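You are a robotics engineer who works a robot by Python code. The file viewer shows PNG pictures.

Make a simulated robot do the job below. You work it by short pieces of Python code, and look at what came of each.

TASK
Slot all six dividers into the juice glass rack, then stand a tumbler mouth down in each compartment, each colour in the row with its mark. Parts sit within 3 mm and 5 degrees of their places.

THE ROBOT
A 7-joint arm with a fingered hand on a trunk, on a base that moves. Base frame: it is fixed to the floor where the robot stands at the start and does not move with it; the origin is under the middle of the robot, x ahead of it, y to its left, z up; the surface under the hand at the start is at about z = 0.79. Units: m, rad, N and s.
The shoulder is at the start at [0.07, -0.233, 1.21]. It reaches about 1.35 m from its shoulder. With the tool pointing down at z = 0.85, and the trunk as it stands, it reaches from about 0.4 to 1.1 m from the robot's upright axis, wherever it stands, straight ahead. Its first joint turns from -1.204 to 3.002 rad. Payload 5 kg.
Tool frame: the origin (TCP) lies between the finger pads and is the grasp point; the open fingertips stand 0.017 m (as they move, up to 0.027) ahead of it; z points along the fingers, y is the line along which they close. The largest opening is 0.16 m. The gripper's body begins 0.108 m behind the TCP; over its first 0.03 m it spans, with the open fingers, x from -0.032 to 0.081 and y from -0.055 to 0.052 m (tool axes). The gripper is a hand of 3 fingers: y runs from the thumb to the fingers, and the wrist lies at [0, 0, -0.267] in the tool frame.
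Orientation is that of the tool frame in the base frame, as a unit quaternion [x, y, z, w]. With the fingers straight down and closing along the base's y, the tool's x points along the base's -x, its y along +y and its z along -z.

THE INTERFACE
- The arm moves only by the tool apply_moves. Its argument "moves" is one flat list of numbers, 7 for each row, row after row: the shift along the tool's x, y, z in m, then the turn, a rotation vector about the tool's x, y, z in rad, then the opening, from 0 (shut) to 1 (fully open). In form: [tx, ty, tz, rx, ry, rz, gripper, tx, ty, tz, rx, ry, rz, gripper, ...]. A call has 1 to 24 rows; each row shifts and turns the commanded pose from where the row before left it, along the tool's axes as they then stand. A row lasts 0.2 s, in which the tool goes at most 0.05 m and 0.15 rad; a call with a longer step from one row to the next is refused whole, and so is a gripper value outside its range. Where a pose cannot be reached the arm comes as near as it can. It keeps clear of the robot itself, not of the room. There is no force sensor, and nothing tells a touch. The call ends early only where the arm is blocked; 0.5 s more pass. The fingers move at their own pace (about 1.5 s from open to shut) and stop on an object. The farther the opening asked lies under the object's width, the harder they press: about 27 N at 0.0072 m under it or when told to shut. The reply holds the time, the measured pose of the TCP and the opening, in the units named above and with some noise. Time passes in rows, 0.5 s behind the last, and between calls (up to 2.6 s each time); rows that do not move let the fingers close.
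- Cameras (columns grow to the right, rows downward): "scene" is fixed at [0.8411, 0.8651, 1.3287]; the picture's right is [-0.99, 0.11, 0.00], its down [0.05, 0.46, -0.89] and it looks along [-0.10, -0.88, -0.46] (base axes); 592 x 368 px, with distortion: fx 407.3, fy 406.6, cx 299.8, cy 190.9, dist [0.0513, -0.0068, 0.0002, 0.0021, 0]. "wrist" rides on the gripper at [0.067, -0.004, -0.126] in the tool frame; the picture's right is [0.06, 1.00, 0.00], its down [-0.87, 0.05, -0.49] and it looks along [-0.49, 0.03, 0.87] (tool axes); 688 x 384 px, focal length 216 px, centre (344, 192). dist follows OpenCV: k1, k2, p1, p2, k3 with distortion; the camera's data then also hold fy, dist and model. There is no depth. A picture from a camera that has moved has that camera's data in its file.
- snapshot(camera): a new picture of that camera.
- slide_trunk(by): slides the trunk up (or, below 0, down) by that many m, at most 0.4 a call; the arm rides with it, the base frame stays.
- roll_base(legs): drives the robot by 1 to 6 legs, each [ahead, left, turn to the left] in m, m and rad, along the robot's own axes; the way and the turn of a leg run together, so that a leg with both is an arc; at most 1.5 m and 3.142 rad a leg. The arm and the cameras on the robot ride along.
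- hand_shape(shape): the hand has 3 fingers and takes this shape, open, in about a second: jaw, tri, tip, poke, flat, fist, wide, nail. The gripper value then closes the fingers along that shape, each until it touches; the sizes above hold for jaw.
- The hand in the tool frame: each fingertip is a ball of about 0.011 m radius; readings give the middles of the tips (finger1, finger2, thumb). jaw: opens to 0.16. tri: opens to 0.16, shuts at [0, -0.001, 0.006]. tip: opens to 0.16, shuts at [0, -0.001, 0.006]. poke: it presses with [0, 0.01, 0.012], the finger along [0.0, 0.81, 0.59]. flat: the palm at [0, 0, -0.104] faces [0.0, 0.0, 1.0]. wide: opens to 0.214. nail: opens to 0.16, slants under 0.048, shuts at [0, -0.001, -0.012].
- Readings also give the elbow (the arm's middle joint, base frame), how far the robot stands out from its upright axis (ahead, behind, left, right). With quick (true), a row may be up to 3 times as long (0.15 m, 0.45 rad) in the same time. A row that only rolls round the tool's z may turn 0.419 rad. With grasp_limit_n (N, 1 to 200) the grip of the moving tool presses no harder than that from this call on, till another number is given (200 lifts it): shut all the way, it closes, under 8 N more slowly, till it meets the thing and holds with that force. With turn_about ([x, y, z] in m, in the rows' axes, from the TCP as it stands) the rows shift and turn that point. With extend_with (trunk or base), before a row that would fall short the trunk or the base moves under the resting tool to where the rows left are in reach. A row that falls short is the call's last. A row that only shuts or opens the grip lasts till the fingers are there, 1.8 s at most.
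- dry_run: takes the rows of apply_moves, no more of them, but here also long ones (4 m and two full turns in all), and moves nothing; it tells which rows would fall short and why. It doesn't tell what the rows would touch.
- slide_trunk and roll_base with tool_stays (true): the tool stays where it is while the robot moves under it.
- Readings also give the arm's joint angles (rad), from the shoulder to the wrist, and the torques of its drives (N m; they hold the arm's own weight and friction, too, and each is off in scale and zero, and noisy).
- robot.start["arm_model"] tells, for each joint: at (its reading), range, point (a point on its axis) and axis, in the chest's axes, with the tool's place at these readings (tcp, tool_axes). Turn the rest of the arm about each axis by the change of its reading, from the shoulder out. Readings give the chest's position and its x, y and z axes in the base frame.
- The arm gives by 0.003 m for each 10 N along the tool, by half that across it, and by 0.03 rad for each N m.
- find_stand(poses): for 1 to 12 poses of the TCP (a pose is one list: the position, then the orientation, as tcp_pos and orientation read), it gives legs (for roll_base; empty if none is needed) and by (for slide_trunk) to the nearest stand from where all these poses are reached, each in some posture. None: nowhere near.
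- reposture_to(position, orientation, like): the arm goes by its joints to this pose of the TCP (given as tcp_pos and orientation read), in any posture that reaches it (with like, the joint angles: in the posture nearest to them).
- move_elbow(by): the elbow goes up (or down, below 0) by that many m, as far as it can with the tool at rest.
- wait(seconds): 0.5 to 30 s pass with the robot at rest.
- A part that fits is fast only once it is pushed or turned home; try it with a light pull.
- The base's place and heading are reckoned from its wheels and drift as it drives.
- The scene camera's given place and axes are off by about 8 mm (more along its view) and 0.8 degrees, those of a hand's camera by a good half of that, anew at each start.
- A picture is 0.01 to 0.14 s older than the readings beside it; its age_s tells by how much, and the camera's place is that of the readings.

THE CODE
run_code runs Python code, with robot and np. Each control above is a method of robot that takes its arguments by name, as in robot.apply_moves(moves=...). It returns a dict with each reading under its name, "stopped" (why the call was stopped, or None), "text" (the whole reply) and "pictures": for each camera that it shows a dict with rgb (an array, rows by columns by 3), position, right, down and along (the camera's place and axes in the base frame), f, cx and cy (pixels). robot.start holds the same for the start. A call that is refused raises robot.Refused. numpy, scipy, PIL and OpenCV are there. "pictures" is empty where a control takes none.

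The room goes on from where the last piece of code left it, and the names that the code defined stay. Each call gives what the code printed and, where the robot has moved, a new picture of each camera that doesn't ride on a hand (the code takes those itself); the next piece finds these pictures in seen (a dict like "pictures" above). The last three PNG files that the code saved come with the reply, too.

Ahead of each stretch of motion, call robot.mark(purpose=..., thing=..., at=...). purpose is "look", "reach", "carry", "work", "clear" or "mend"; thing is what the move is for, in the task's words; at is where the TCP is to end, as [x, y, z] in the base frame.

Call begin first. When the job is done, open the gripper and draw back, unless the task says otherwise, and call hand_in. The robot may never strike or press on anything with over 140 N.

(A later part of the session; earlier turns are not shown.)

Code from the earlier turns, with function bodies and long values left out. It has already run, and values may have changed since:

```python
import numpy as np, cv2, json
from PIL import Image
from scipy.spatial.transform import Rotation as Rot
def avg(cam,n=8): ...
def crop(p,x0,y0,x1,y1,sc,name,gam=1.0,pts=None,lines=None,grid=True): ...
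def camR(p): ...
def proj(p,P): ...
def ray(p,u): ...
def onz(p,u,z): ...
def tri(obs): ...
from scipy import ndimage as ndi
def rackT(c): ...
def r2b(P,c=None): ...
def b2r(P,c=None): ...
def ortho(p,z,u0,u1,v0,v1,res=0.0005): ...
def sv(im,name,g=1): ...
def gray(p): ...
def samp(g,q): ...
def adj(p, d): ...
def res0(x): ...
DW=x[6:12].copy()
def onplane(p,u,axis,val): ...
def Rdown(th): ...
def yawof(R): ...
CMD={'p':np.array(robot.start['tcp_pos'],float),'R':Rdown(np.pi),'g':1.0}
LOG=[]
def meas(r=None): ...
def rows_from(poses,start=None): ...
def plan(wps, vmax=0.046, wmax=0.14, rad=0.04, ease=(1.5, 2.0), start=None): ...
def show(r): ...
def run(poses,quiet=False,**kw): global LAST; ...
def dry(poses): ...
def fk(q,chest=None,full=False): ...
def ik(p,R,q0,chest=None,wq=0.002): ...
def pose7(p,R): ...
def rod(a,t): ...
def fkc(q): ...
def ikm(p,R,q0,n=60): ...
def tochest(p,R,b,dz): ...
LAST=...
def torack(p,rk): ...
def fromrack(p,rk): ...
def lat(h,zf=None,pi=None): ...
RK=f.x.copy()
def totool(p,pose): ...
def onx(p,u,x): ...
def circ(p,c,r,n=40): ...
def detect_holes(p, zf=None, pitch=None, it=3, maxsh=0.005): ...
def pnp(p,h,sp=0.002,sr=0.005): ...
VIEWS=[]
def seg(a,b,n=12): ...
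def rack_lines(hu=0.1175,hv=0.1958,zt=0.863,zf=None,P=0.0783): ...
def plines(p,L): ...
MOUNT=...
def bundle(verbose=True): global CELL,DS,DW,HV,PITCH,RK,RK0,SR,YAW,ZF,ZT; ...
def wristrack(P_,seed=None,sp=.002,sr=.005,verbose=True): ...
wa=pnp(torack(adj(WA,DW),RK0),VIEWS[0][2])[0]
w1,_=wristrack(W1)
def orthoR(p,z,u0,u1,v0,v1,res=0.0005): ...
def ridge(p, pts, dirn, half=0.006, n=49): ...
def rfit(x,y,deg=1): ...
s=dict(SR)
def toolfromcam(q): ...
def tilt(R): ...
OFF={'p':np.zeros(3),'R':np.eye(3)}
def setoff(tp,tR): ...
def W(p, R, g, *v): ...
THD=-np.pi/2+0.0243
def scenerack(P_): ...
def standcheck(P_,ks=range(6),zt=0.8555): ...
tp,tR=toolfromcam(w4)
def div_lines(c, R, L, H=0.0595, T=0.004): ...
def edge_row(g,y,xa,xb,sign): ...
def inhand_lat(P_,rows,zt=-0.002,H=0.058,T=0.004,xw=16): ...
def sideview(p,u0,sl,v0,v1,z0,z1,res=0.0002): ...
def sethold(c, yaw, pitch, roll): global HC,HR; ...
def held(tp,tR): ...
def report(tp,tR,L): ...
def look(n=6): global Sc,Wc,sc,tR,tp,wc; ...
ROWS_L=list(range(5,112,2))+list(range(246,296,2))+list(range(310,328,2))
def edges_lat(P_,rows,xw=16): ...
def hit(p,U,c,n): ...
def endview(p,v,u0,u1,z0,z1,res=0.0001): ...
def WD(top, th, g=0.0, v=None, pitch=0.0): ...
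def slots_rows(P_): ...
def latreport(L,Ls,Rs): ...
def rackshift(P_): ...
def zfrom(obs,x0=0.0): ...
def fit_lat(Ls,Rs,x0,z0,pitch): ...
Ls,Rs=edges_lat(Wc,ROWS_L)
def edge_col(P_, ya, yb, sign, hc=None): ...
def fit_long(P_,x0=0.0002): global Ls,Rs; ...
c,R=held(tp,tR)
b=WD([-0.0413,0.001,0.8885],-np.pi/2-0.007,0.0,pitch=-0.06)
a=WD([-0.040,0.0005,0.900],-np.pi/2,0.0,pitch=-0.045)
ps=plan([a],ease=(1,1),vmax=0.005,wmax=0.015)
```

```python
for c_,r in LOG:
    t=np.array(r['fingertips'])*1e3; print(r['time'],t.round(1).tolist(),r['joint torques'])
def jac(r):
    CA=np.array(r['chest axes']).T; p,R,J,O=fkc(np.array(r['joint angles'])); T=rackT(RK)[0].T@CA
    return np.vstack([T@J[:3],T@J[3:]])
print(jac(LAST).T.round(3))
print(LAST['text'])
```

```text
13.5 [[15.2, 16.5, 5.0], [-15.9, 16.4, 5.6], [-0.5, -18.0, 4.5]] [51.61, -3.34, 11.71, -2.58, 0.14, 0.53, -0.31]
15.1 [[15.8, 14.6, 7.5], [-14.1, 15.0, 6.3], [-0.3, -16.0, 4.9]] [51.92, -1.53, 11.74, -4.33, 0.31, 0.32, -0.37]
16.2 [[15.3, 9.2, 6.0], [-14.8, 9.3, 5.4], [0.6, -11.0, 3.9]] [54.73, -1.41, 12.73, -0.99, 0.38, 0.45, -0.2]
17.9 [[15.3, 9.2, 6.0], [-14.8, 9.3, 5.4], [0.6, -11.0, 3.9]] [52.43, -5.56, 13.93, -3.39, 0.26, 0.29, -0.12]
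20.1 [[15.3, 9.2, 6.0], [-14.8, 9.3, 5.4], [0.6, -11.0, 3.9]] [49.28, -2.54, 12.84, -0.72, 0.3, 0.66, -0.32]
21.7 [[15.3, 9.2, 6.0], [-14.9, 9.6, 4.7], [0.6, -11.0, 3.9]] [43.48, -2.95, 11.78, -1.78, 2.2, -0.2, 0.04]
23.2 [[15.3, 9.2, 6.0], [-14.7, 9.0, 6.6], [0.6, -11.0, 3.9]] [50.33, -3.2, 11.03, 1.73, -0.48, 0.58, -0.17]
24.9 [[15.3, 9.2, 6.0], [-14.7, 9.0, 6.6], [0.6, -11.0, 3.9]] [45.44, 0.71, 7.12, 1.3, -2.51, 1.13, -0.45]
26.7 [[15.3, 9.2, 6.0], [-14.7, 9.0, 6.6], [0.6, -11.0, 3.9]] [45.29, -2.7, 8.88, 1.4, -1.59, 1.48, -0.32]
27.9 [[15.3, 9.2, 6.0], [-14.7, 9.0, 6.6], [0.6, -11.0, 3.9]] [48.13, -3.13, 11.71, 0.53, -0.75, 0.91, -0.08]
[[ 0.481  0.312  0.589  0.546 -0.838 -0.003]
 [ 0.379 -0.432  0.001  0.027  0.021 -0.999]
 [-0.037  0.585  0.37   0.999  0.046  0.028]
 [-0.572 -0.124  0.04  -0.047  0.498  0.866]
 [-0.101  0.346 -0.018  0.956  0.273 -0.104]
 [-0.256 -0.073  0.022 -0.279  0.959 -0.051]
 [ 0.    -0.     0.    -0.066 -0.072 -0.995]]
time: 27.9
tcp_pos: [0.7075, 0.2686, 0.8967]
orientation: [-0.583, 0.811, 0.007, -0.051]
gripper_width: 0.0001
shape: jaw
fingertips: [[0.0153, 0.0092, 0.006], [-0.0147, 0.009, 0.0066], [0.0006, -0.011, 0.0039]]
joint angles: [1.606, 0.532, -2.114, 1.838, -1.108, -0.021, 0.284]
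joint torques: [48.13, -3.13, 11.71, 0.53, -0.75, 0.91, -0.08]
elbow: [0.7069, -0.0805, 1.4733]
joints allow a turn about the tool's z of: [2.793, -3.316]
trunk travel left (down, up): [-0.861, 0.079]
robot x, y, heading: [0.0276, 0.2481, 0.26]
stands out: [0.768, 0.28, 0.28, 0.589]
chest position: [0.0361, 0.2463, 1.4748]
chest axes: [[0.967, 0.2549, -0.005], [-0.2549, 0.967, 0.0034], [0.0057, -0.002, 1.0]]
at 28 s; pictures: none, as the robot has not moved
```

```python
def nudge(dp=(0,0,0),dr=(0,0,0),about=None,n=2,g=None):
    # a small change of the commanded pose, in rack axes, about a point given from the TCP
    RR=rackT(RK)[0]; out=[]
    for k in range(1,n+1):
        f_=k/n; Q=Rot.from_rotvec(RR@np.array(dr)*f_).as_matrix(); ab=np.zeros(3) if about is None else RR@np.array(about)
        out.append((CMD['p']+RR@np.array(dp)*f_+ab-Q@ab,Q@CMD['R'],CMD['g'] if g is None else g))
    return out
run(nudge([0,0.0012,0],[0,0,-0.005],about=[0,0.197,0]))
h=look(); fit_long(Wc,0.0); report(tp,tR,.396); latreport(.396,Ls,Rs)
crop(Wc,250,220,430,384,5,'a.png',0.9); crop(Sc,280,160,400,368,5,'b.png',0.7)
```

```text
t 28.4 stop None tcp [0.7081 0.2683 0.8955] rack [-0.0407 -0.0005  0.8955] err mm [-1.2  0.6  1.2] mrad [-2.4  1.   3.2] w 0.0001 
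  q [1.604, 0.529, -2.114, 1.836, -1.108, -0.021, 0.286] tq [49.12, -2.58, 11.7, -0.25, -0.32, 0.52, -0.24] base [0.0276, 0.2481, 0.26]
holes 122 rms 0.112 cam shift mm [0.9 0.2 0.1] mrad [ 0.9 -0.1 -1.7]
tool [-40.7   1.1 895. ] (np.float64(-90.1), array([-71.5, -74.2]))
rows [(np.float64(233.7), np.float64(62.7)), (np.float64(305.5), np.float64(25.1)), (np.float64(355.6), np.float64(32.9))] ((np.float64(353.57353098065437), np.float64(120.39999999999952)), np.float64(56.97134465691782))
[ -5.3232  -7.7848 -10.599 ] pitch 0.03247451540991729 z0 -0.004124455561859072
hold [ 0.    1.51 -4.12] yaw -0.0065 pitch 0.0325 roll -0.1131 slopes -0.0068 -0.0061
top mid [-41.9   1.4 899.2] bottom ends [ -39.  -198.9  847.5] [-39.9 196.7 831. ] (np.float64(-89.86), array([ 40.9, -41.6]))
bottom centre line (-end, mid, +end) [-39.01 -39.43 -39.84] 79 0.15
top centre line (-end, mid, +end) [-41.38 -41.93 -42.49] 79 0.11
at 28 s; pictures: scene, a.png, b.png
```

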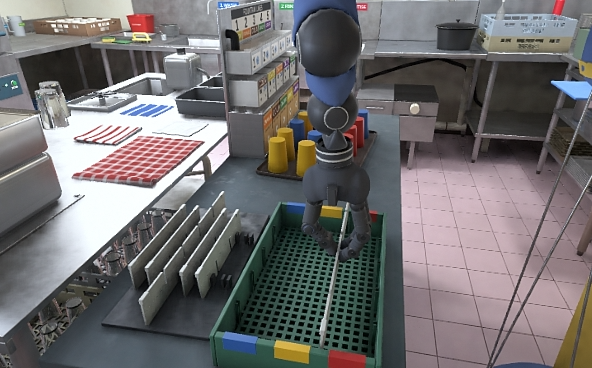

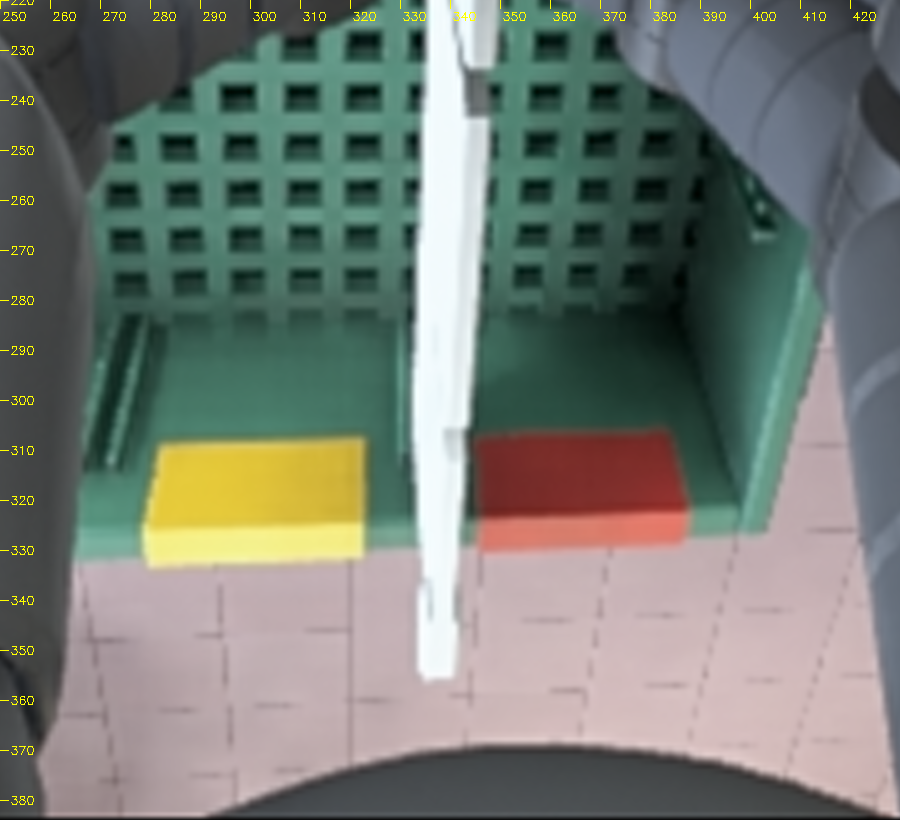

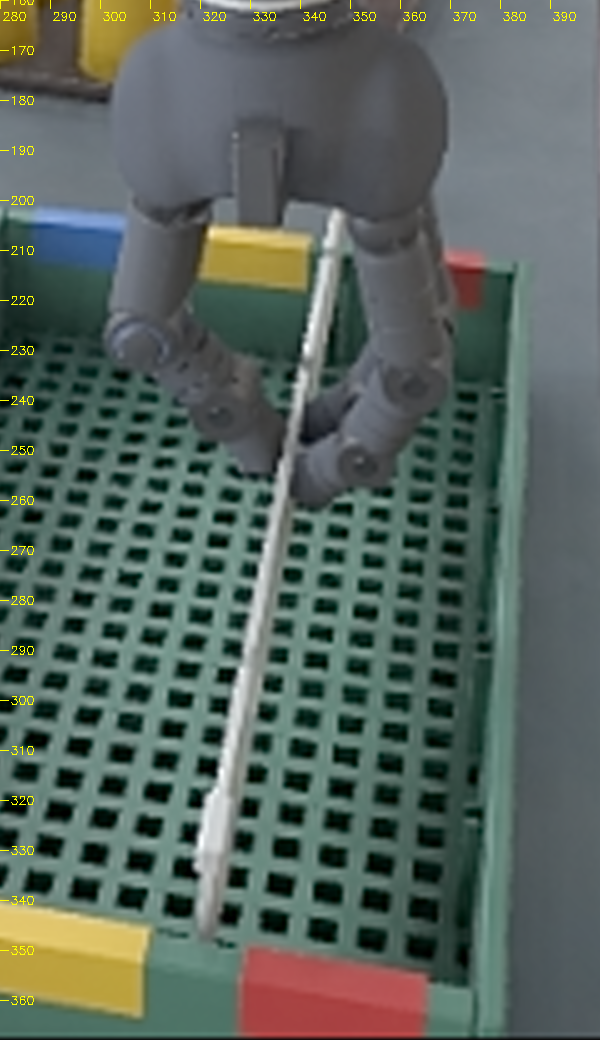

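```python
run(nudge([0.0002,0.0010,0.0],[0,0,-0.004],about=[0,0.197,0]))
h=look(); fit_long(Wc,0.0); report(tp,tR,.398); latreport(.398,Ls,Rs)
```

```text
t 29.4 stop None tcp [0.7067 0.2705 0.8958] rack [-0.0427  0.0012  0.8958] err mm [-2.3  1.6  1.5] mrad [0.7 3.1 1.4] w 0.0001 
  q [1.602, 0.529, -2.112, 1.836, -1.11, -0.021, 0.295] tq [50.76, -3.38, 13.01, 1.65, -0.25, 0.54, -0.13] base [0.0276, 0.2481, 0.26]
holes 119 rms 0.121 cam shift mm [ 0.9 -0.  -0.5] mrad [ 1.2  0.1 -1.4]
tool [-41.8   2.4 895. ] (np.float64(-90.59), array([-73.9, -73.8]))
rows [(np.float64(233.4), np.float64(55.6)), (np.float64(303.3), np.float64(24.0)), (np.float64(351.5), np.float64(35.2))] ((np.float64(353.7377848903625), np.float64(119.89999999999955)), np.float64(87.57357078957753))
[-4.9958 -5.7066 -6.7564] pitch 0.010844666113273565 z0 -0.004557985562391309
hold [ 0.    1.42 -4.56] yaw -0.0063 pitch 0.0108 roll -0.1095 slopes -0.0071 -0.0055
top mid [-42.9   2.7 899.7] bottom ends [ -41.8 -199.7  852.5] [-39.9 197.5 827.2] (np.float64(-90.27), array([ 35.1, -63.6]))
bottom centre line (-end, mid, +end) [-41.89 -40.79 -39.69] 79 0.18
top centre line (-end, mid, +end) [-43.72 -42.95 -42.18] 78 0.05
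at 29 s; pictures: scene
```

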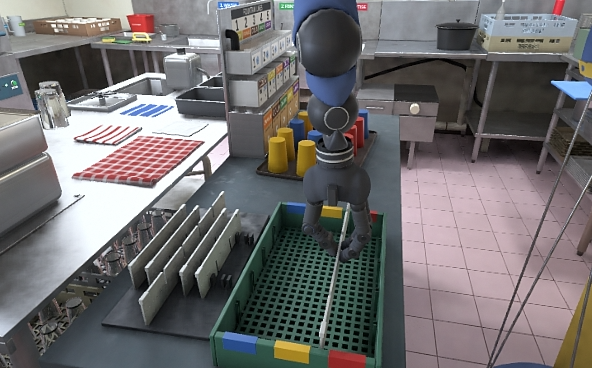

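```python
setoff(tp,tR)
ps=plan([WD([-0.0398,0.0022,0.8985],-np.pi/2,0.0,pitch=-0.036)],ease=(1,1),vmax=0.003,wmax=0.02); print(len(ps)); run(ps)
h=look(); fit_long(Wc,0.0); report(tp,tR,.398); latreport(.398,Ls,Rs)
```

```text
OFF mm [-1.8  2.   0.8] mrad [ 1.4  4.4 -0.5]
4
t 30.5 stop None tcp [0.7103 0.2678 0.8928] rack [-0.0385 -0.0003  0.8928] err mm [-1.4  0.2 -0.2] mrad [ 1.6  0.6 -1.1] w 0.0002 
  q [1.593, 0.555, -2.103, 1.826, -1.082, 0.003, 0.257] tq [48.99, -1.89, 12.54, 1.03, 0.33, 0.59, -0.39] base [0.0276, 0.2481, 0.26]
holes 115 rms 0.111 cam shift mm [ 1.2  0.9 -1.3] mrad [ 0.6 -0.2 -4.8]
tool [-38.9   1.9 892.8] (np.float64(-90.47), array([-108.4,  -46.5]))
rows [(np.float64(233.2), np.float64(54.6)), (np.float64(302.7), np.float64(20.7)), (np.float64(350.6), np.float64(35.0))] ((np.float64(353.70885107810744), np.float64(119.89999999999955)), np.float64(91.58164191236438))
[-4.784  -5.1403 -5.9056] pitch 0.006914689198015049 z0 -0.004472228864435321
hold [ 0.    1.37 -4.47] yaw -0.0109 pitch 0.0069 roll -0.108 slopes -0.0118 -0.0101
top mid [-39.8   2.1 897.4] bottom ends [ -39.5 -199.1  845.3] [-40.3 198.6 829.6] (np.float64(-89.89), array([ -1. , -39.6]))
bottom centre line (-end, mid, +end) [-39.62 -39.84 -40.07] 79 0.17
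top centre line (-end, mid, +end) [-39.24 -39.81 -40.37] 79 0.06
at 31 s; pictures: scene
```

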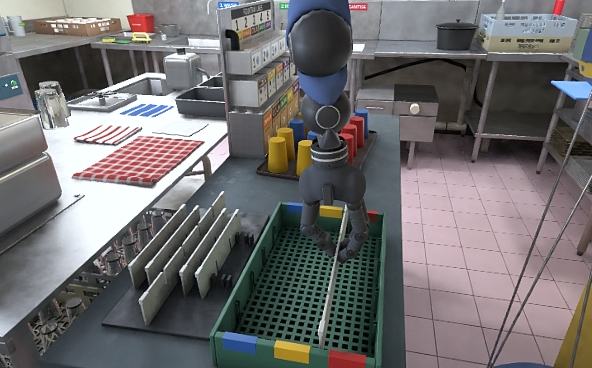

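```python
robot.mark(purpose='carry',thing='first long divider',at=[float(v) for v in r2b([-0.04,0,0.852])[0]])
ps=nudge([0,0,-0.009],n=3); run(ps,quiet=True)
h=look(4); fit_long(Wc,0.0); report(tp,tR,.398); latreport(.398,Ls,Rs); show(LAST)
```

```text
holes 108 rms 0.109 cam shift mm [ 1.4 -0.5 -1.1] mrad [ 3.8 -0.7 -0.4]
tool [-39.1   1.9 885. ] (np.float64(-90.49), array([-107.2,  -47.9]))
rows [(np.float64(232.7), np.float64(69.0)), (np.float64(299.6), np.float64(14.8)), (np.float64(345.6), np.float64(40.2))] ((np.float64(353.20123257491656), np.float64(120.7999999999995)), np.float64(74.29569934915428))
[-4.2258 -2.1035 -1.0009] pitch -0.019811926492430167 z0 -0.0047482208943051265
hold [ 0.    1.42 -4.75] yaw -0.0095 pitch -0.0198 roll -0.1117 slopes -0.0104 -0.0085
top mid [-40.    2.1 889.9] bottom ends [ -39.1 -200.5  843.5] [-40.3 196.6 816.5] (np.float64(-89.83), array([  3.9, -67.7]))
bottom centre line (-end, mid, +end) [-39.3  -39.71 -40.12] 79 0.2
top centre line (-end, mid, +end) [-39.16 -39.96 -40.76] 77 0.07
t 31.5 stop None tcp [0.7085 0.2674 0.8867] rack [-0.04   -0.0012  0.8867] err mm [-3.2 -0.2  2.7] mrad [-2.5  2.7 -2.5] w 0.0002 
  q [1.602, 0.546, -2.121, 1.826, -1.068, 0.007, 0.262] tq [49.08, -3.33, 11.54, -0.17, 0.14, 0.55, -0.15] base [0.0276, 0.2481, 0.26]
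at 31 s; pictures: scene
```

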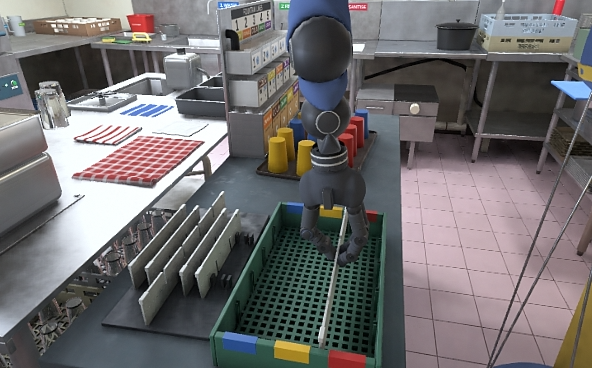

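```python
import matplotlib; matplotlib.use('Agg'); import matplotlib.pyplot as plt
def prof(p,axis,wall,c,z0=0.808,z1=0.836,half=0.012):
    o=np.linspace(-half,half,121); zs=np.linspace(z0,z1,40); O,Z=np.meshgrid(o,zs)
    P=np.c_[c+O.ravel(),np.full(O.size,wall),Z.ravel()] if axis=='end' else np.c_[np.full(O.size,wall),c+O.ravel(),Z.ravel()]
    q=proj(p,P); return o*1e3,ndi.map_coordinates(p['rgb'][...,1].astype(float),[q[:,1],q[:,0]],order=3).reshape(O.shape).mean(0)
vw={nm:wristrack(P_,verbose=False)[0] for nm,P_,h in VIEWS if nm!='WA'}; vw['WA']=wa
fig,ax=plt.subplots(2,3,figsize=(18,10)); ax=ax.ravel()
for nm,p in (('scene',s),('wa',wa),('w1',w1)): ax[0].plot(*prof(p,'end',-0.195,-0.04),label=nm)
ax[0].plot(*prof(s,'end',-0.195,0.04),label='scene +'); ax[0].set_title('far -0.04')
for nm in ('WA','W1'): ax[1].plot(*prof(vw[nm],'end',0.195,-0.04),label=nm)
for nm in ('WA','W1','W2','W4','W5','W6'): ax[2].plot(*prof(vw[nm],'end',0.195,0.04),label=nm)
ax[1].set_title('near -0.04'); ax[2].set_title('near +0.04')
for nm in ('W2','W4'):
    for c in (-0.04,0.04): ax[3].plot(*prof(vw[nm],'side',-0.115,c,z1=0.825),label=nm+str(c))
for nm in ('W5','W6'):
    for e in (-1,1): ax[4].plot(*prof(vw[nm],'side',e*0.115,-0.04),label=nm+str(e))
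for c in (-.12,-.04,.04,.12): ax[5].plot(*prof(w1,'side',0.115,c),label=str(c))
for a in ax: a.legend(); a.grid()
plt.tight_layout(); plt.savefig('a.png',dpi=80); plt.close()
c,R=held(tp,tR); t=np.arange(-0.19,0.15,0.002); pts=c+np.outer(t,R[:,0]); r=ridge(sc,pts,[1,0,0],0.008)
print(np.c_[pts[:,1]*1e3,pts[:,0]*1e3,r[:,0]*1e3,r[:,1]*1e3][::8].round(1))
crop(VIEWS[5][1],480,0,688,260,5,'b.png',0.8); crop(VIEWS[5][1],0,0,280,260,5,'c.png',0.8)
```

```text
Traceback (most recent call last):
  File "code41", line 2, in <module>
    import matplotlib; matplotlib.use('Agg'); import matplotlib.pyplot as plt
    ^^^^^^^^^^^^^^^^^
ModuleNotFoundError: No module named 'matplotlib'
at 31 s; pictures: none, as the robot has not moved
```

```python
def prof(p,axis,wall,c,z0=0.808,z1=0.836,half=0.012):
    o=np.linspace(-half,half,121); zs=np.linspace(z0,z1,40); O,Z=np.meshgrid(o,zs)
    P=np.c_[c+O.ravel(),np.full(O.size,wall),Z.ravel()] if axis=='end' else np.c_[np.full(O.size,wall),c+O.ravel(),Z.ravel()]
    q=proj(p,P); return o*1e3,ndi.map_coordinates(p['rgb'][...,1].astype(float),[q[:,1],q[:,0]],order=3).reshape(O.shape).mean(0)
COL=[(255,0,0),(0,150,0),(0,0,255),(200,0,200),(0,170,170),(150,100,0),(0,0,0)]
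def plot(curves,title,W_=600,H_=400):
    im=np.full((H_,W_,3),255,np.uint8)
    for k in range(-12,13,2):
        X=int((k+12)/24*(W_-1)); cv2.line(im,(X,0),(X,H_),(220,220,220) if k else (90,90,90),1); cv2.putText(im,str(k),(X+2,H_-5),0,.4,(0,0,0),1)
    for i,(nm,(o,v)) in enumerate(curves):
        cv2.polylines(im,[np.c_[(o+12)/24*(W_-1),H_-v/200*H_].astype(np.int32)],False,COL[i%7],1,cv2.LINE_AA); cv2.putText(im,nm,(5,35+15*i),0,.5,COL[i%7],1)
    cv2.putText(im,title,(5,15),0,.5,(0,0,0),1); return im
vw={nm:wristrack(P_,verbose=False)[0] for nm,P_,h in VIEWS if nm!='WA'}; vw['WA']=wa
ims=[plot([(nm,prof(p,'end',-0.195,-0.04)) for nm,p in (('scene',s),('wa',wa),('w1',w1))]+[('scene+',prof(s,'end',-0.195,0.04))],'far -0.04'),
plot([(nm,prof(vw[nm],'end',0.195,-0.04)) for nm in ('WA','W1')],'near -0.04'),
plot([(nm,prof(vw[nm],'end',0.195,0.04)) for nm in ('WA','W1','W2','W4','W5','W6')],'near +0.04'),
plot([(nm+str(c),prof(vw[nm],'side',-0.115,c,z1=0.825)) for nm in ('W2','W4') for c in (-.04,.04)],'side -'),
plot([(nm+str(e),prof(vw[nm],'side',e*0.115,-0.04)) for nm in ('W5','W6') for e in (-1,1)],'side v=-0.04'),
plot([(str(c),prof(w1,'side',0.115,c)) for c in (-.12,-.04,.04,.12)],'side + w1')]
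Image.fromarray(np.vstack([np.hstack(ims[:3]),np.hstack(ims[3:])])).save('a.png')
c,R=held(tp,tR); t=np.arange(-0.19,0.15,0.002); pts=c+np.outer(t,R[:,0]); r=ridge(sc,pts,[1,0,0],0.008)
print(np.c_[pts[:,1]*1e3,pts[:,0]*1e3,r[:,0]*1e3,r[:,1]*1e3][::8].round(1))
crop(Wc,420,0,688,200,5,'b.png',0.8); crop(Wc,0,0,280,200,5,'c.png',0.8)
```

```text
[[ 191.7  -40.5    0.3    7.3]
 [ 175.7  -40.5   -0.     4.4]
 [ 159.8  -40.4    0.1    3.7]
 [ 143.8  -40.4   -0.     4.4]
 [ 127.9  -40.3    0.     4.3]
 [ 111.9  -40.3    0.4    3.6]
 [  95.9  -40.2    0.     3.9]
 [  80.   -40.2    0.1    4. ]
 [  64.   -40.2    0.5    3.8]
 [  48.   -40.1   -0.3    3.4]
 [  32.1  -40.1    0.1    4.2]
 [  16.1  -40.     0.1    3.8]
 [   0.1  -40.     nan    nan]
 [ -15.8  -39.9   -0.8    6. ]
 [ -31.8  -39.9    nan    nan]
 [ -47.7  -39.8    0.2    4.3]
 [ -63.7  -39.8    0.2    3.8]
 [ -79.7  -39.7    0.2    3.7]
 [ -95.6  -39.7    0.2    3.6]
 [-111.6  -39.6   -0.2    4.7]
 [-127.6  -39.6    0.4    5.3]
 [-143.5  -39.5    nan    nan]]
at 31 s; pictures: a.png, b.png, c.png
```

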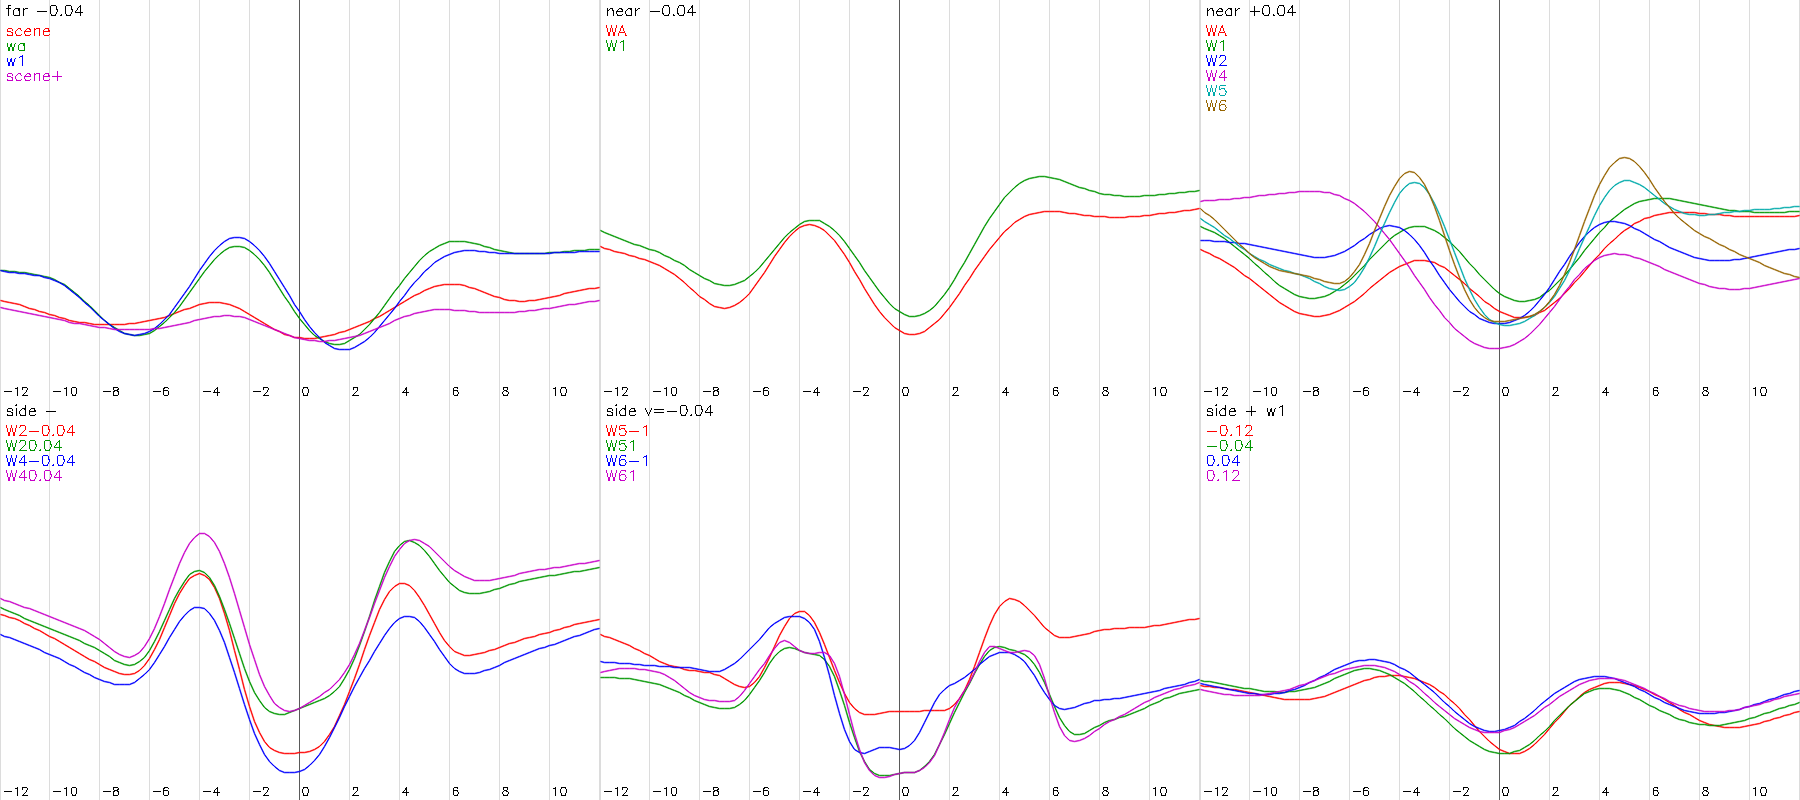

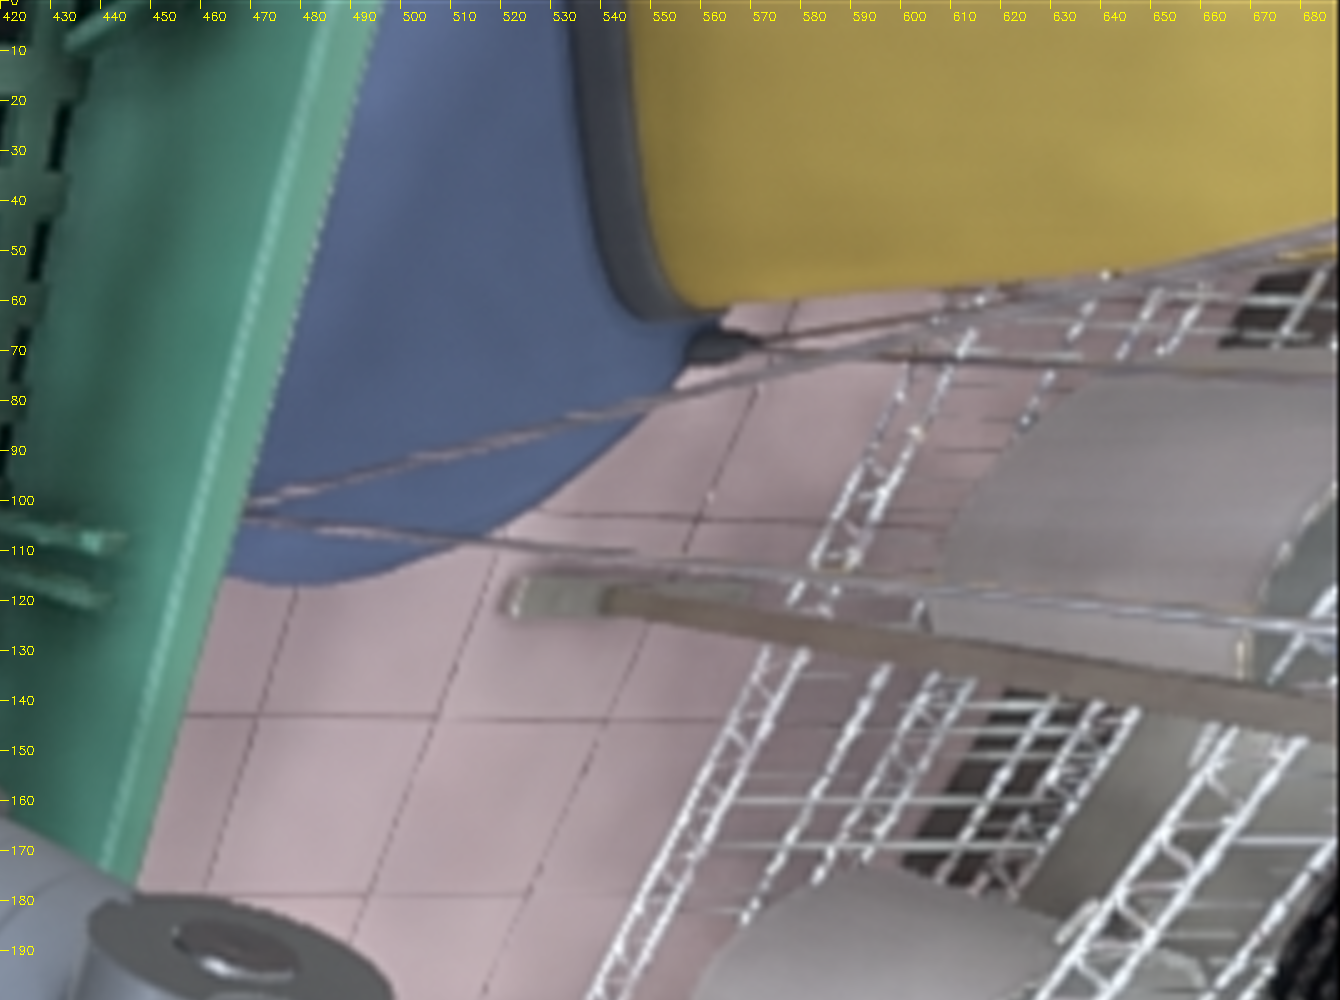

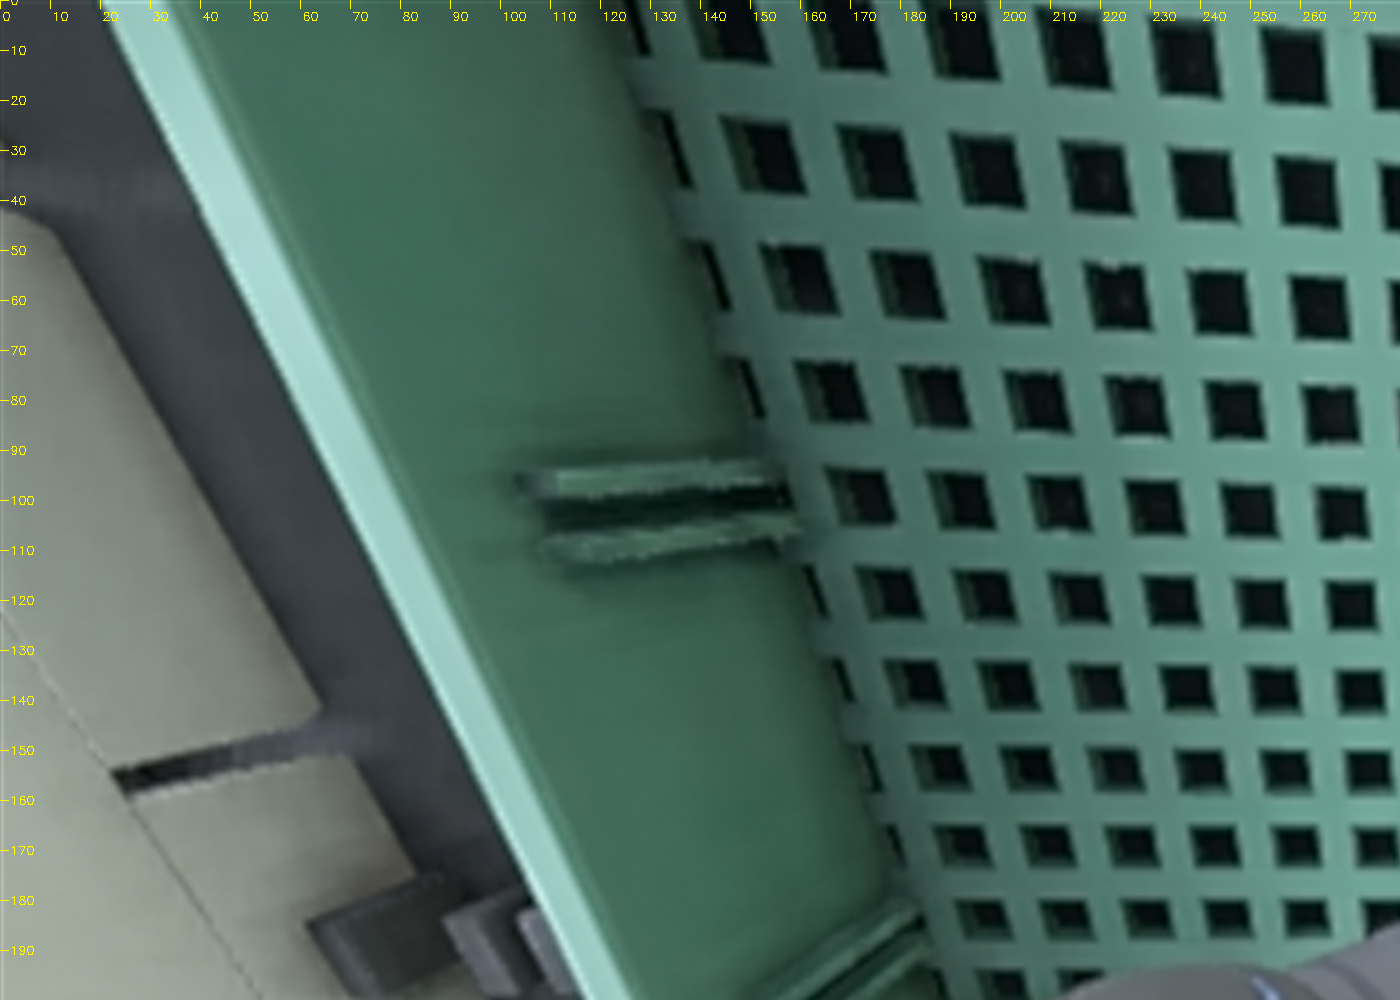

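```python
robot.mark(purpose='mend',thing='first long divider',at=[float(v) for v in r2b([-0.041,0.002,0.89])[0]])
sethold([0,0.0014,-0.0046],-0.0095,0.005,-0.11); setoff(tp,tR)
OFF['p'][2]=0.0005
a=WD([-0.0400,0.0022,0.895],-np.pi/2+0.002,0.0,pitch=-0.017); b=WD([-0.0417,0.0022,0.8945],-np.pi/2+0.001,0.0,pitch=-0.015)
ps=plan([a],ease=(.5,.5),vmax=0.003,wmax=0.015); ps+=plan([b],ease=(.3,.3),vmax=0.0007,start=ps[-1]); print(len(ps)); run(ps)
h=look(4); fit_long(Wc,0.0); report(tp,tR,.398); latreport(.398,Ls,Rs)
```

```text
OFF mm [-2.  2.  1.] mrad [-0.3  2.6 -3.8]
6
t 33.4 stop None tcp [0.709  0.2684 0.8905] rack [-0.0399 -0.0001  0.8905] err mm [-1.1  0.1  1.2] mrad [-3.8  0.9 -0.1] w 0.0002 
  q [1.606, 0.567, -2.114, 1.843, -1.054, -0.003, 0.253] tq [49.32, -3.85, 13.45, -0.35, 0.97, 0.59, -0.33] base [0.0276, 0.2481, 0.26]
holes 107 rms 0.118 cam shift mm [ 1.2 -0.9 -0.6] mrad [ 1.1  0.9 -0.7]
tool [-39.5   1.8 890.4] (np.float64(-90.32), array([-109. ,  -21.2]))
rows [(np.float64(232.7), np.float64(71.0)), (np.float64(301.4), np.float64(25.9)), (np.float64(347.8), np.float64(24.5))] ((np.float64(353.42877404395307), np.float64(120.09999999999954)), np.float64(74.83422413453269))
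[-4.2273 -3.8715 -3.178 ] pitch -0.006467494538500041 z0 -0.004511317405838569
hold [ 0.    1.36 -4.51] yaw -0.0054 pitch -0.0065 roll -0.1118 slopes -0.0062 -0.0046
top mid [-40.4   1.9 895. ] bottom ends [ -40.2 -198.7  840.6] [-40.4 199.2 829.5] (np.float64(-89.97), array([  2.1, -27.8]))
bottom centre line (-end, mid, +end) [-40.3  -40.24 -40.17] 79 0.2
top centre line (-end, mid, +end) [-40.15 -40.4  -40.66] 76 0.05
at 33 s; pictures: scene
```

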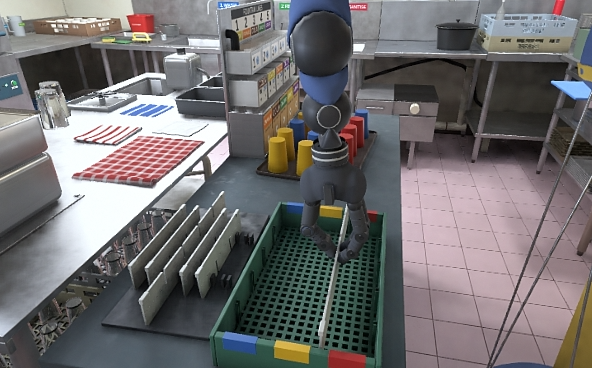

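```python
robot.mark(purpose='carry',thing='first long divider',at=[float(v) for v in r2b([-0.04,0,0.852])[0]])
a=WD([-0.0403,0.0012,0.892],-np.pi/2+0.002,0.0,0.002,pitch=-0.005); b=WD([-0.0400,0.0,0.882],-np.pi/2+0.002,0.0,0.004,pitch=0.0)
ps=plan([a,b],ease=(.5,1),rad=0.001); print(len(ps)); run(ps)
h=look(4); fit_long(Wc,0.0); report(tp,tR,.398); latreport(.398,Ls,Rs)
```

```text
5
t 34.6 stop None tcp [0.7109 0.267  0.8792] rack [-0.0376 -0.0008  0.8792] err mm [-0.1  1.2  2.3] mrad [-3.4  1.6 -1.1] w 0.0002 
  q [1.585, 0.583, -2.115, 1.84, -1.023, -0.026, 0.227] tq [50.65, -0.09, 13.32, 0.23, 0.35, 0.38, -0.28] base [0.0276, 0.2481, 0.26]
holes 111 rms 0.129 cam shift mm [ 1.8 -0.2 -0.4] mrad [ 3.2 -1.5  0.1]
tool [-37.9   0.5 877. ] (np.float64(-90.09), array([-108.2,    3.4]))
rows [(np.float64(232.8), np.float64(61.7)), (np.float64(301.6), np.float64(28.1)), (np.float64(348.8), np.float64(27.7))] ((np.float64(353.7329934659702), np.float64(119.99999999999955)), np.float64(69.38856815913859))
[-4.3527 -4.0905 -4.1824] pitch -0.001036255823695081 z0 -0.004329072603702691
hold [ 0.    1.33 -4.33] yaw -0.0011 pitch -0.001 roll -0.095 slopes -0.0015 -0.0007
top mid [-38.8   0.4 881.5] bottom ends [ -39.7 -198.4  821. ] [-39.5 199.6 821.9] (np.float64(-90.03), array([-13.7,   2.3]))
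bottom centre line (-end, mid, +end) [-39.76 -39.6  -39.43] 79 0.26
top centre line (-end, mid, +end) [-38.83 -38.82 -38.8 ] 79 0.09
at 35 s; pictures: scene
```

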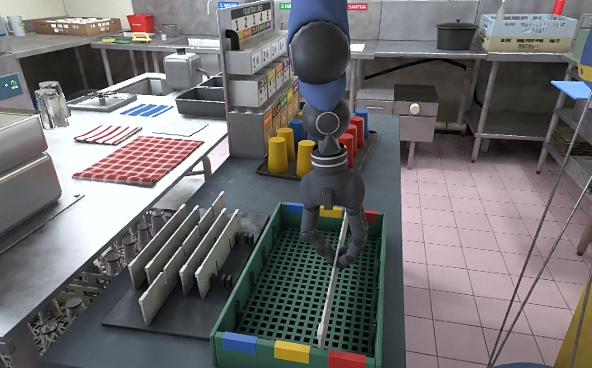

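```python
robot.mark(purpose='work',thing='first long divider',at=[float(v) for v in r2b([-0.04,0,0.85])[0]])
sethold([0,0.0013,-0.0044],-0.001,0.0,-0.10); setoff(tp,tR)
ps=plan([WD([-0.0398,-0.0002,0.876],-np.pi/2,0.0,0.004),WD([-0.0398,-0.0002,0.852],-np.pi/2,0.0,0.006)],ease=(.5,2),rad=0.001); print(len(ps)); run(ps)
h=look(4); fit_long(Wc,0.0); report(tp,tR,.398); latreport(.398,Ls,Rs)
crop(Wc,0,0,688,384,2,'a.png',0.9); crop(Sc,280,160,400,368,5,'b.png',0.7)
```

```text
OFF mm [-0.8  2.4  0.2] mrad [-2.9 -0.5 -1.4]
7
t 36.2 stop None tcp [0.7087 0.2674 0.8527] rack [-0.0399 -0.0012  0.8527] err mm [-1.2  1.9  5.4] mrad [ 0.5 -2.3 -4.6] w 0.0002 
  q [1.548, 0.571, -2.129, 1.812, -0.995, -0.058, 0.211] tq [45.15, -2.72, 10.49, 2.98, 0.51, 0.75, -0.17] base [0.0277, 0.2481, 0.26]
holes 118 rms 0.121 cam shift mm [1.1 0.2 0.6] mrad [0.4 2.1 0.9]
tool [-39.3  -0.2 851.4] (np.float64(-90.15), array([-100.9,    5. ]))
rows [(np.float64(233.2), np.float64(60.4)), (np.float64(301.6), np.float64(25.2)), (np.float64(348.5), np.float64(71.1))] ((np.float64(353.8980939444198), np.float64(120.39999999999952)), np.float64(62.31779074994961))
[-4.8084 -4.1134 -3.918 ] pitch -0.005462937159316916 z0 -0.004915445165955845
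hold [ 0.    1.5  -4.92] yaw -0.0042 pitch -0.0055 roll -0.1105 slopes -0.0048 -0.0035
top mid [-40.3  -0.2 856.4] bottom ends [ -39.3 -199.2  796.5] [-40.2 198.8 796.4] (np.float64(-89.88), array([ 8.9, -0.3]))
bottom centre line (-end, mid, +end) [-39.44 -39.72 -40.  ] 79 0.15
top centre line (-end, mid, +end) [-39.77 -40.3  -40.83] 75 0.05
at 36 s; pictures: scene, a.png, b.png
```

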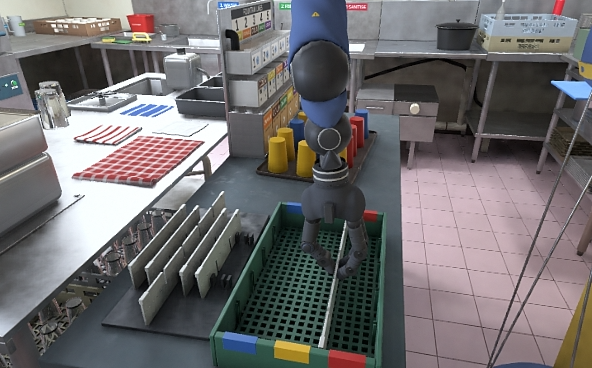

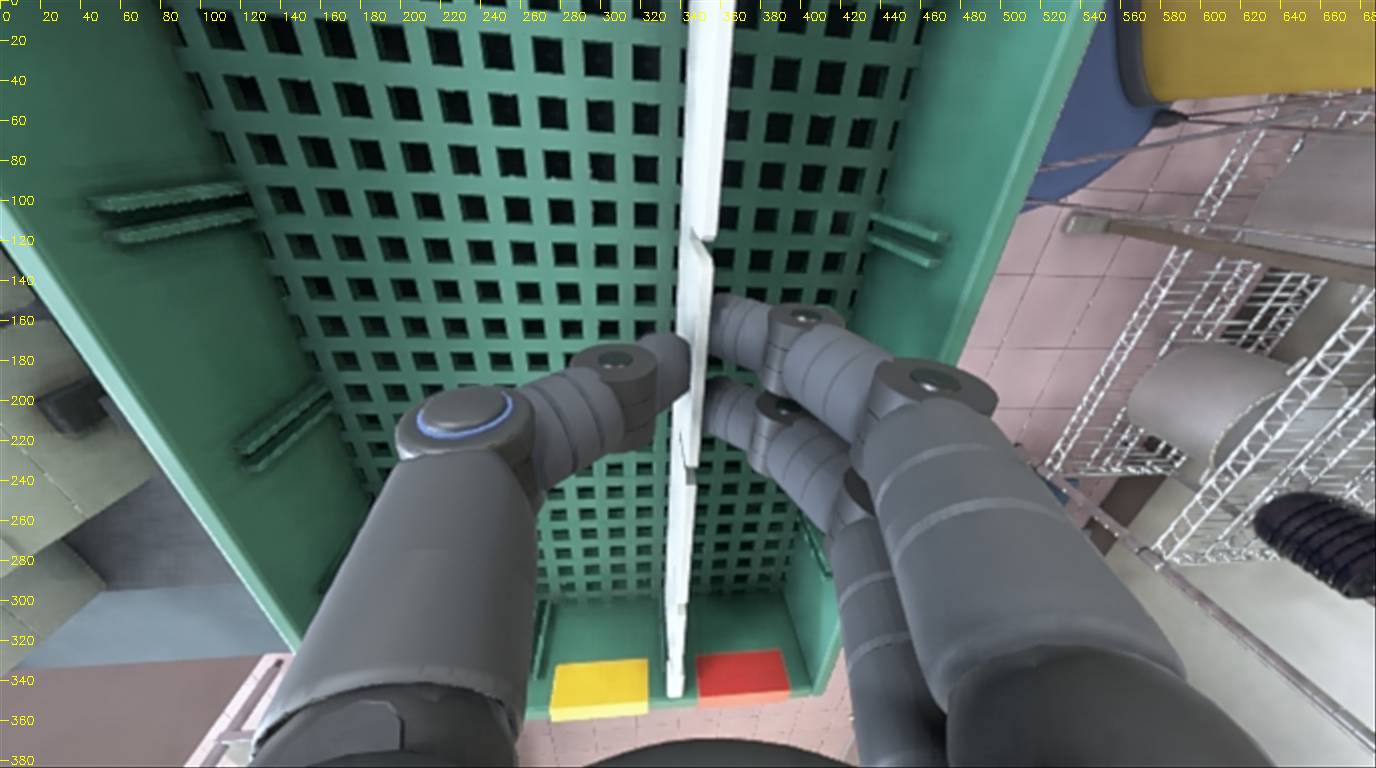

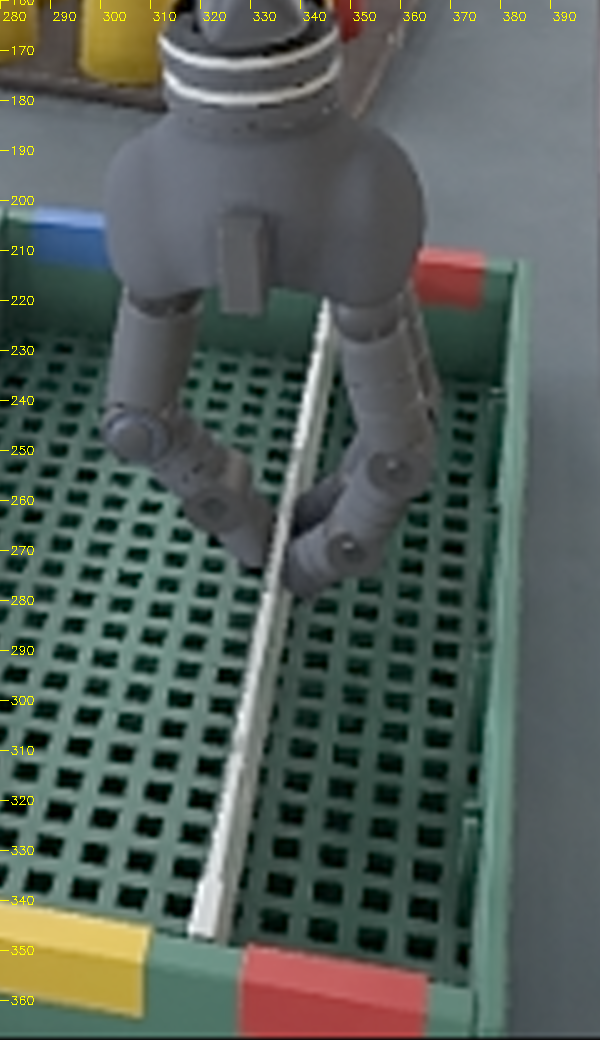

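```python
run(nudge([0,0,-0.003],n=2))
h=look(4); fit_long(Wc,0.0); report(tp,tR,.398)
run(nudge([0,0,0.0095],n=3))
h=look(4); fit_long(Wc,0.0); report(tp,tR,.398)
```

```text
t 36.7 stop None tcp [0.7091 0.2674 0.8522] rack [-0.0395 -0.001   0.8522] err mm [-0.8  1.9  7.9] mrad [ 3.5 -2.8 -1.9] w 0.001 
  q [1.546, 0.571, -2.128, 1.81, -0.995, -0.058, 0.208] tq [39.83, -3.19, 7.98, 0.4, 0.78, -0.18, -0.19] base [0.0276, 0.2481, 0.26]
holes 117 rms 0.135 cam shift mm [ 1.6 -0.2 -0.2] mrad [-1.6  0.6 -1.1]
tool [-38.9  -0.2 850.9] (np.float64(-90.15), array([-100.8,    6.3]))
rows [(np.float64(233.6), np.float64(64.4)), (np.float64(301.8), np.float64(22.5)), (np.float64(348.6), np.float64(76.3))] ((np.float64(354.0518124745287), np.float64(120.7999999999995)), np.float64(70.65567986734827))
[-5.2232 -4.2834 -3.9906] pitch -0.007564658544877398 z0 -0.005379078920878753
hold [ 0.    1.57 -5.38] yaw -0.0039 pitch -0.0076 roll -0.1054 slopes -0.0046 -0.0033
top mid [-39.9  -0.2 856.4] bottom ends [ -39.3 -199.3  796.7] [-40.1 198.7 796.2] (np.float64(-89.88), array([ 4.1, -1.1]))
t 37.7 stop None tcp [0.7081 0.2676 0.8557] rack [-0.0405 -0.0011  0.8557] err mm [-1.8  2.1  1.9] mrad [ 0.5 -2.3 -4.6] w 0.0006 
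  q [1.55, 0.572, -2.124, 1.817, -1.002, -0.058, 0.215] tq [48.18, -1.6, 12.82, 1.4, 0.31, 0.76, -0.3] base [0.0277, 0.2481, 0.26]
holes 114 rms 0.131 cam shift mm [ 0.8 -0.1 -0.1] mrad [ 0.6 -0.1 -3. ]
tool [-39.5  -0.  854.1] (np.float64(-90.15), array([-100.9,    5.3]))
rows [(np.float64(232.8), np.float64(64.3)), (np.float64(301.4), np.float64(27.4)), (np.float64(347.8), np.float64(48.8))] ((np.float64(354.2913337837976), np.float64(120.29999999999953)), np.float64(61.023416659523946))
[-4.3384 -3.893  -3.2095] pitch -0.006954133359698893 z0 -0.004622637848667339
hold [ 0.    1.35 -4.62] yaw -0.0036 pitch -0.007 roll -0.1065 slopes -0.0043 -0.003
top mid [-40.4  -0.  858.9] bottom ends [ -39.7 -199.1  799.2] [-40.4 198.9 798.6] (np.float64(-89.9), array([ 5.1, -1.5]))
at 38 s; pictures: scene
```

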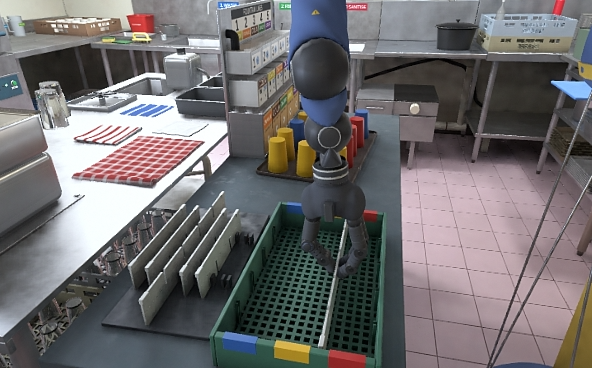

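```python
ps=nudge([0,0,-0.0045],n=2); run(ps,quiet=True)
robot.mark(purpose='clear',thing='first long divider',at=[float(v) for v in r2b([-0.04,0,0.89])[0]])
run([(CMD['p'],CMD['R'],0.085)],quiet=True); print(LAST['gripper_width'],LAST['time'])
robot.mark(purpose='reach',thing='second long divider',at=[float(v) for v in r2b([0.2745,-0.0357,0.8545])[0]])
up=(CMD['p']+[0,0,0.06],CMD['R'],0.085,0.03)
OFF['p']=np.array([-0.0015,0.003,0.003]); OFF['R']=Rot.from_rotvec([0.0025,0.002,0.001]).as_matrix()
ps=plan([up,W([0.2745,-0.0357,0.915],THD,0.056),W([0.2745,-0.0357,0.880],THD,0.056,0.02)],rad=0.025); print(len(ps)); run(ps)
h=look(4); rackshift(Sc)
crop(Wc,0,0,688,384,2,'a.png',0.9); crop(Sc,110,160,400,368,4,'b.png',0.7)
```

```text
0.0139 39.4
12
t 42.0 stop None tcp [0.997  0.1343 0.8796] rack [ 0.2757 -0.0367  0.8796] err mm [0.3 2.  2.6] mrad [-4.2  0.8  0.4] w 0.0086 
  q [1.583, 0.565, -2.162, 1.215, -1.021, 0.19, -0.312] tq [58.87, -2.13, 11.03, -5.21, 0.12, 0.35, -0.22] base [0.0277, 0.2481, 0.26]
holes 66 rms 0.463 cam shift mm [0.9 0.5 0.2] mrad [ 2.4 -0.5 -2.5]
tool [274.9 -35.6 879.3] (np.float64(-88.66), array([ 3.4, -3.6]))
rack shift by scene [-0.12 -0.3   0.4 ] 223 0.09
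at 42 s; pictures: scene, a.png, b.png
```

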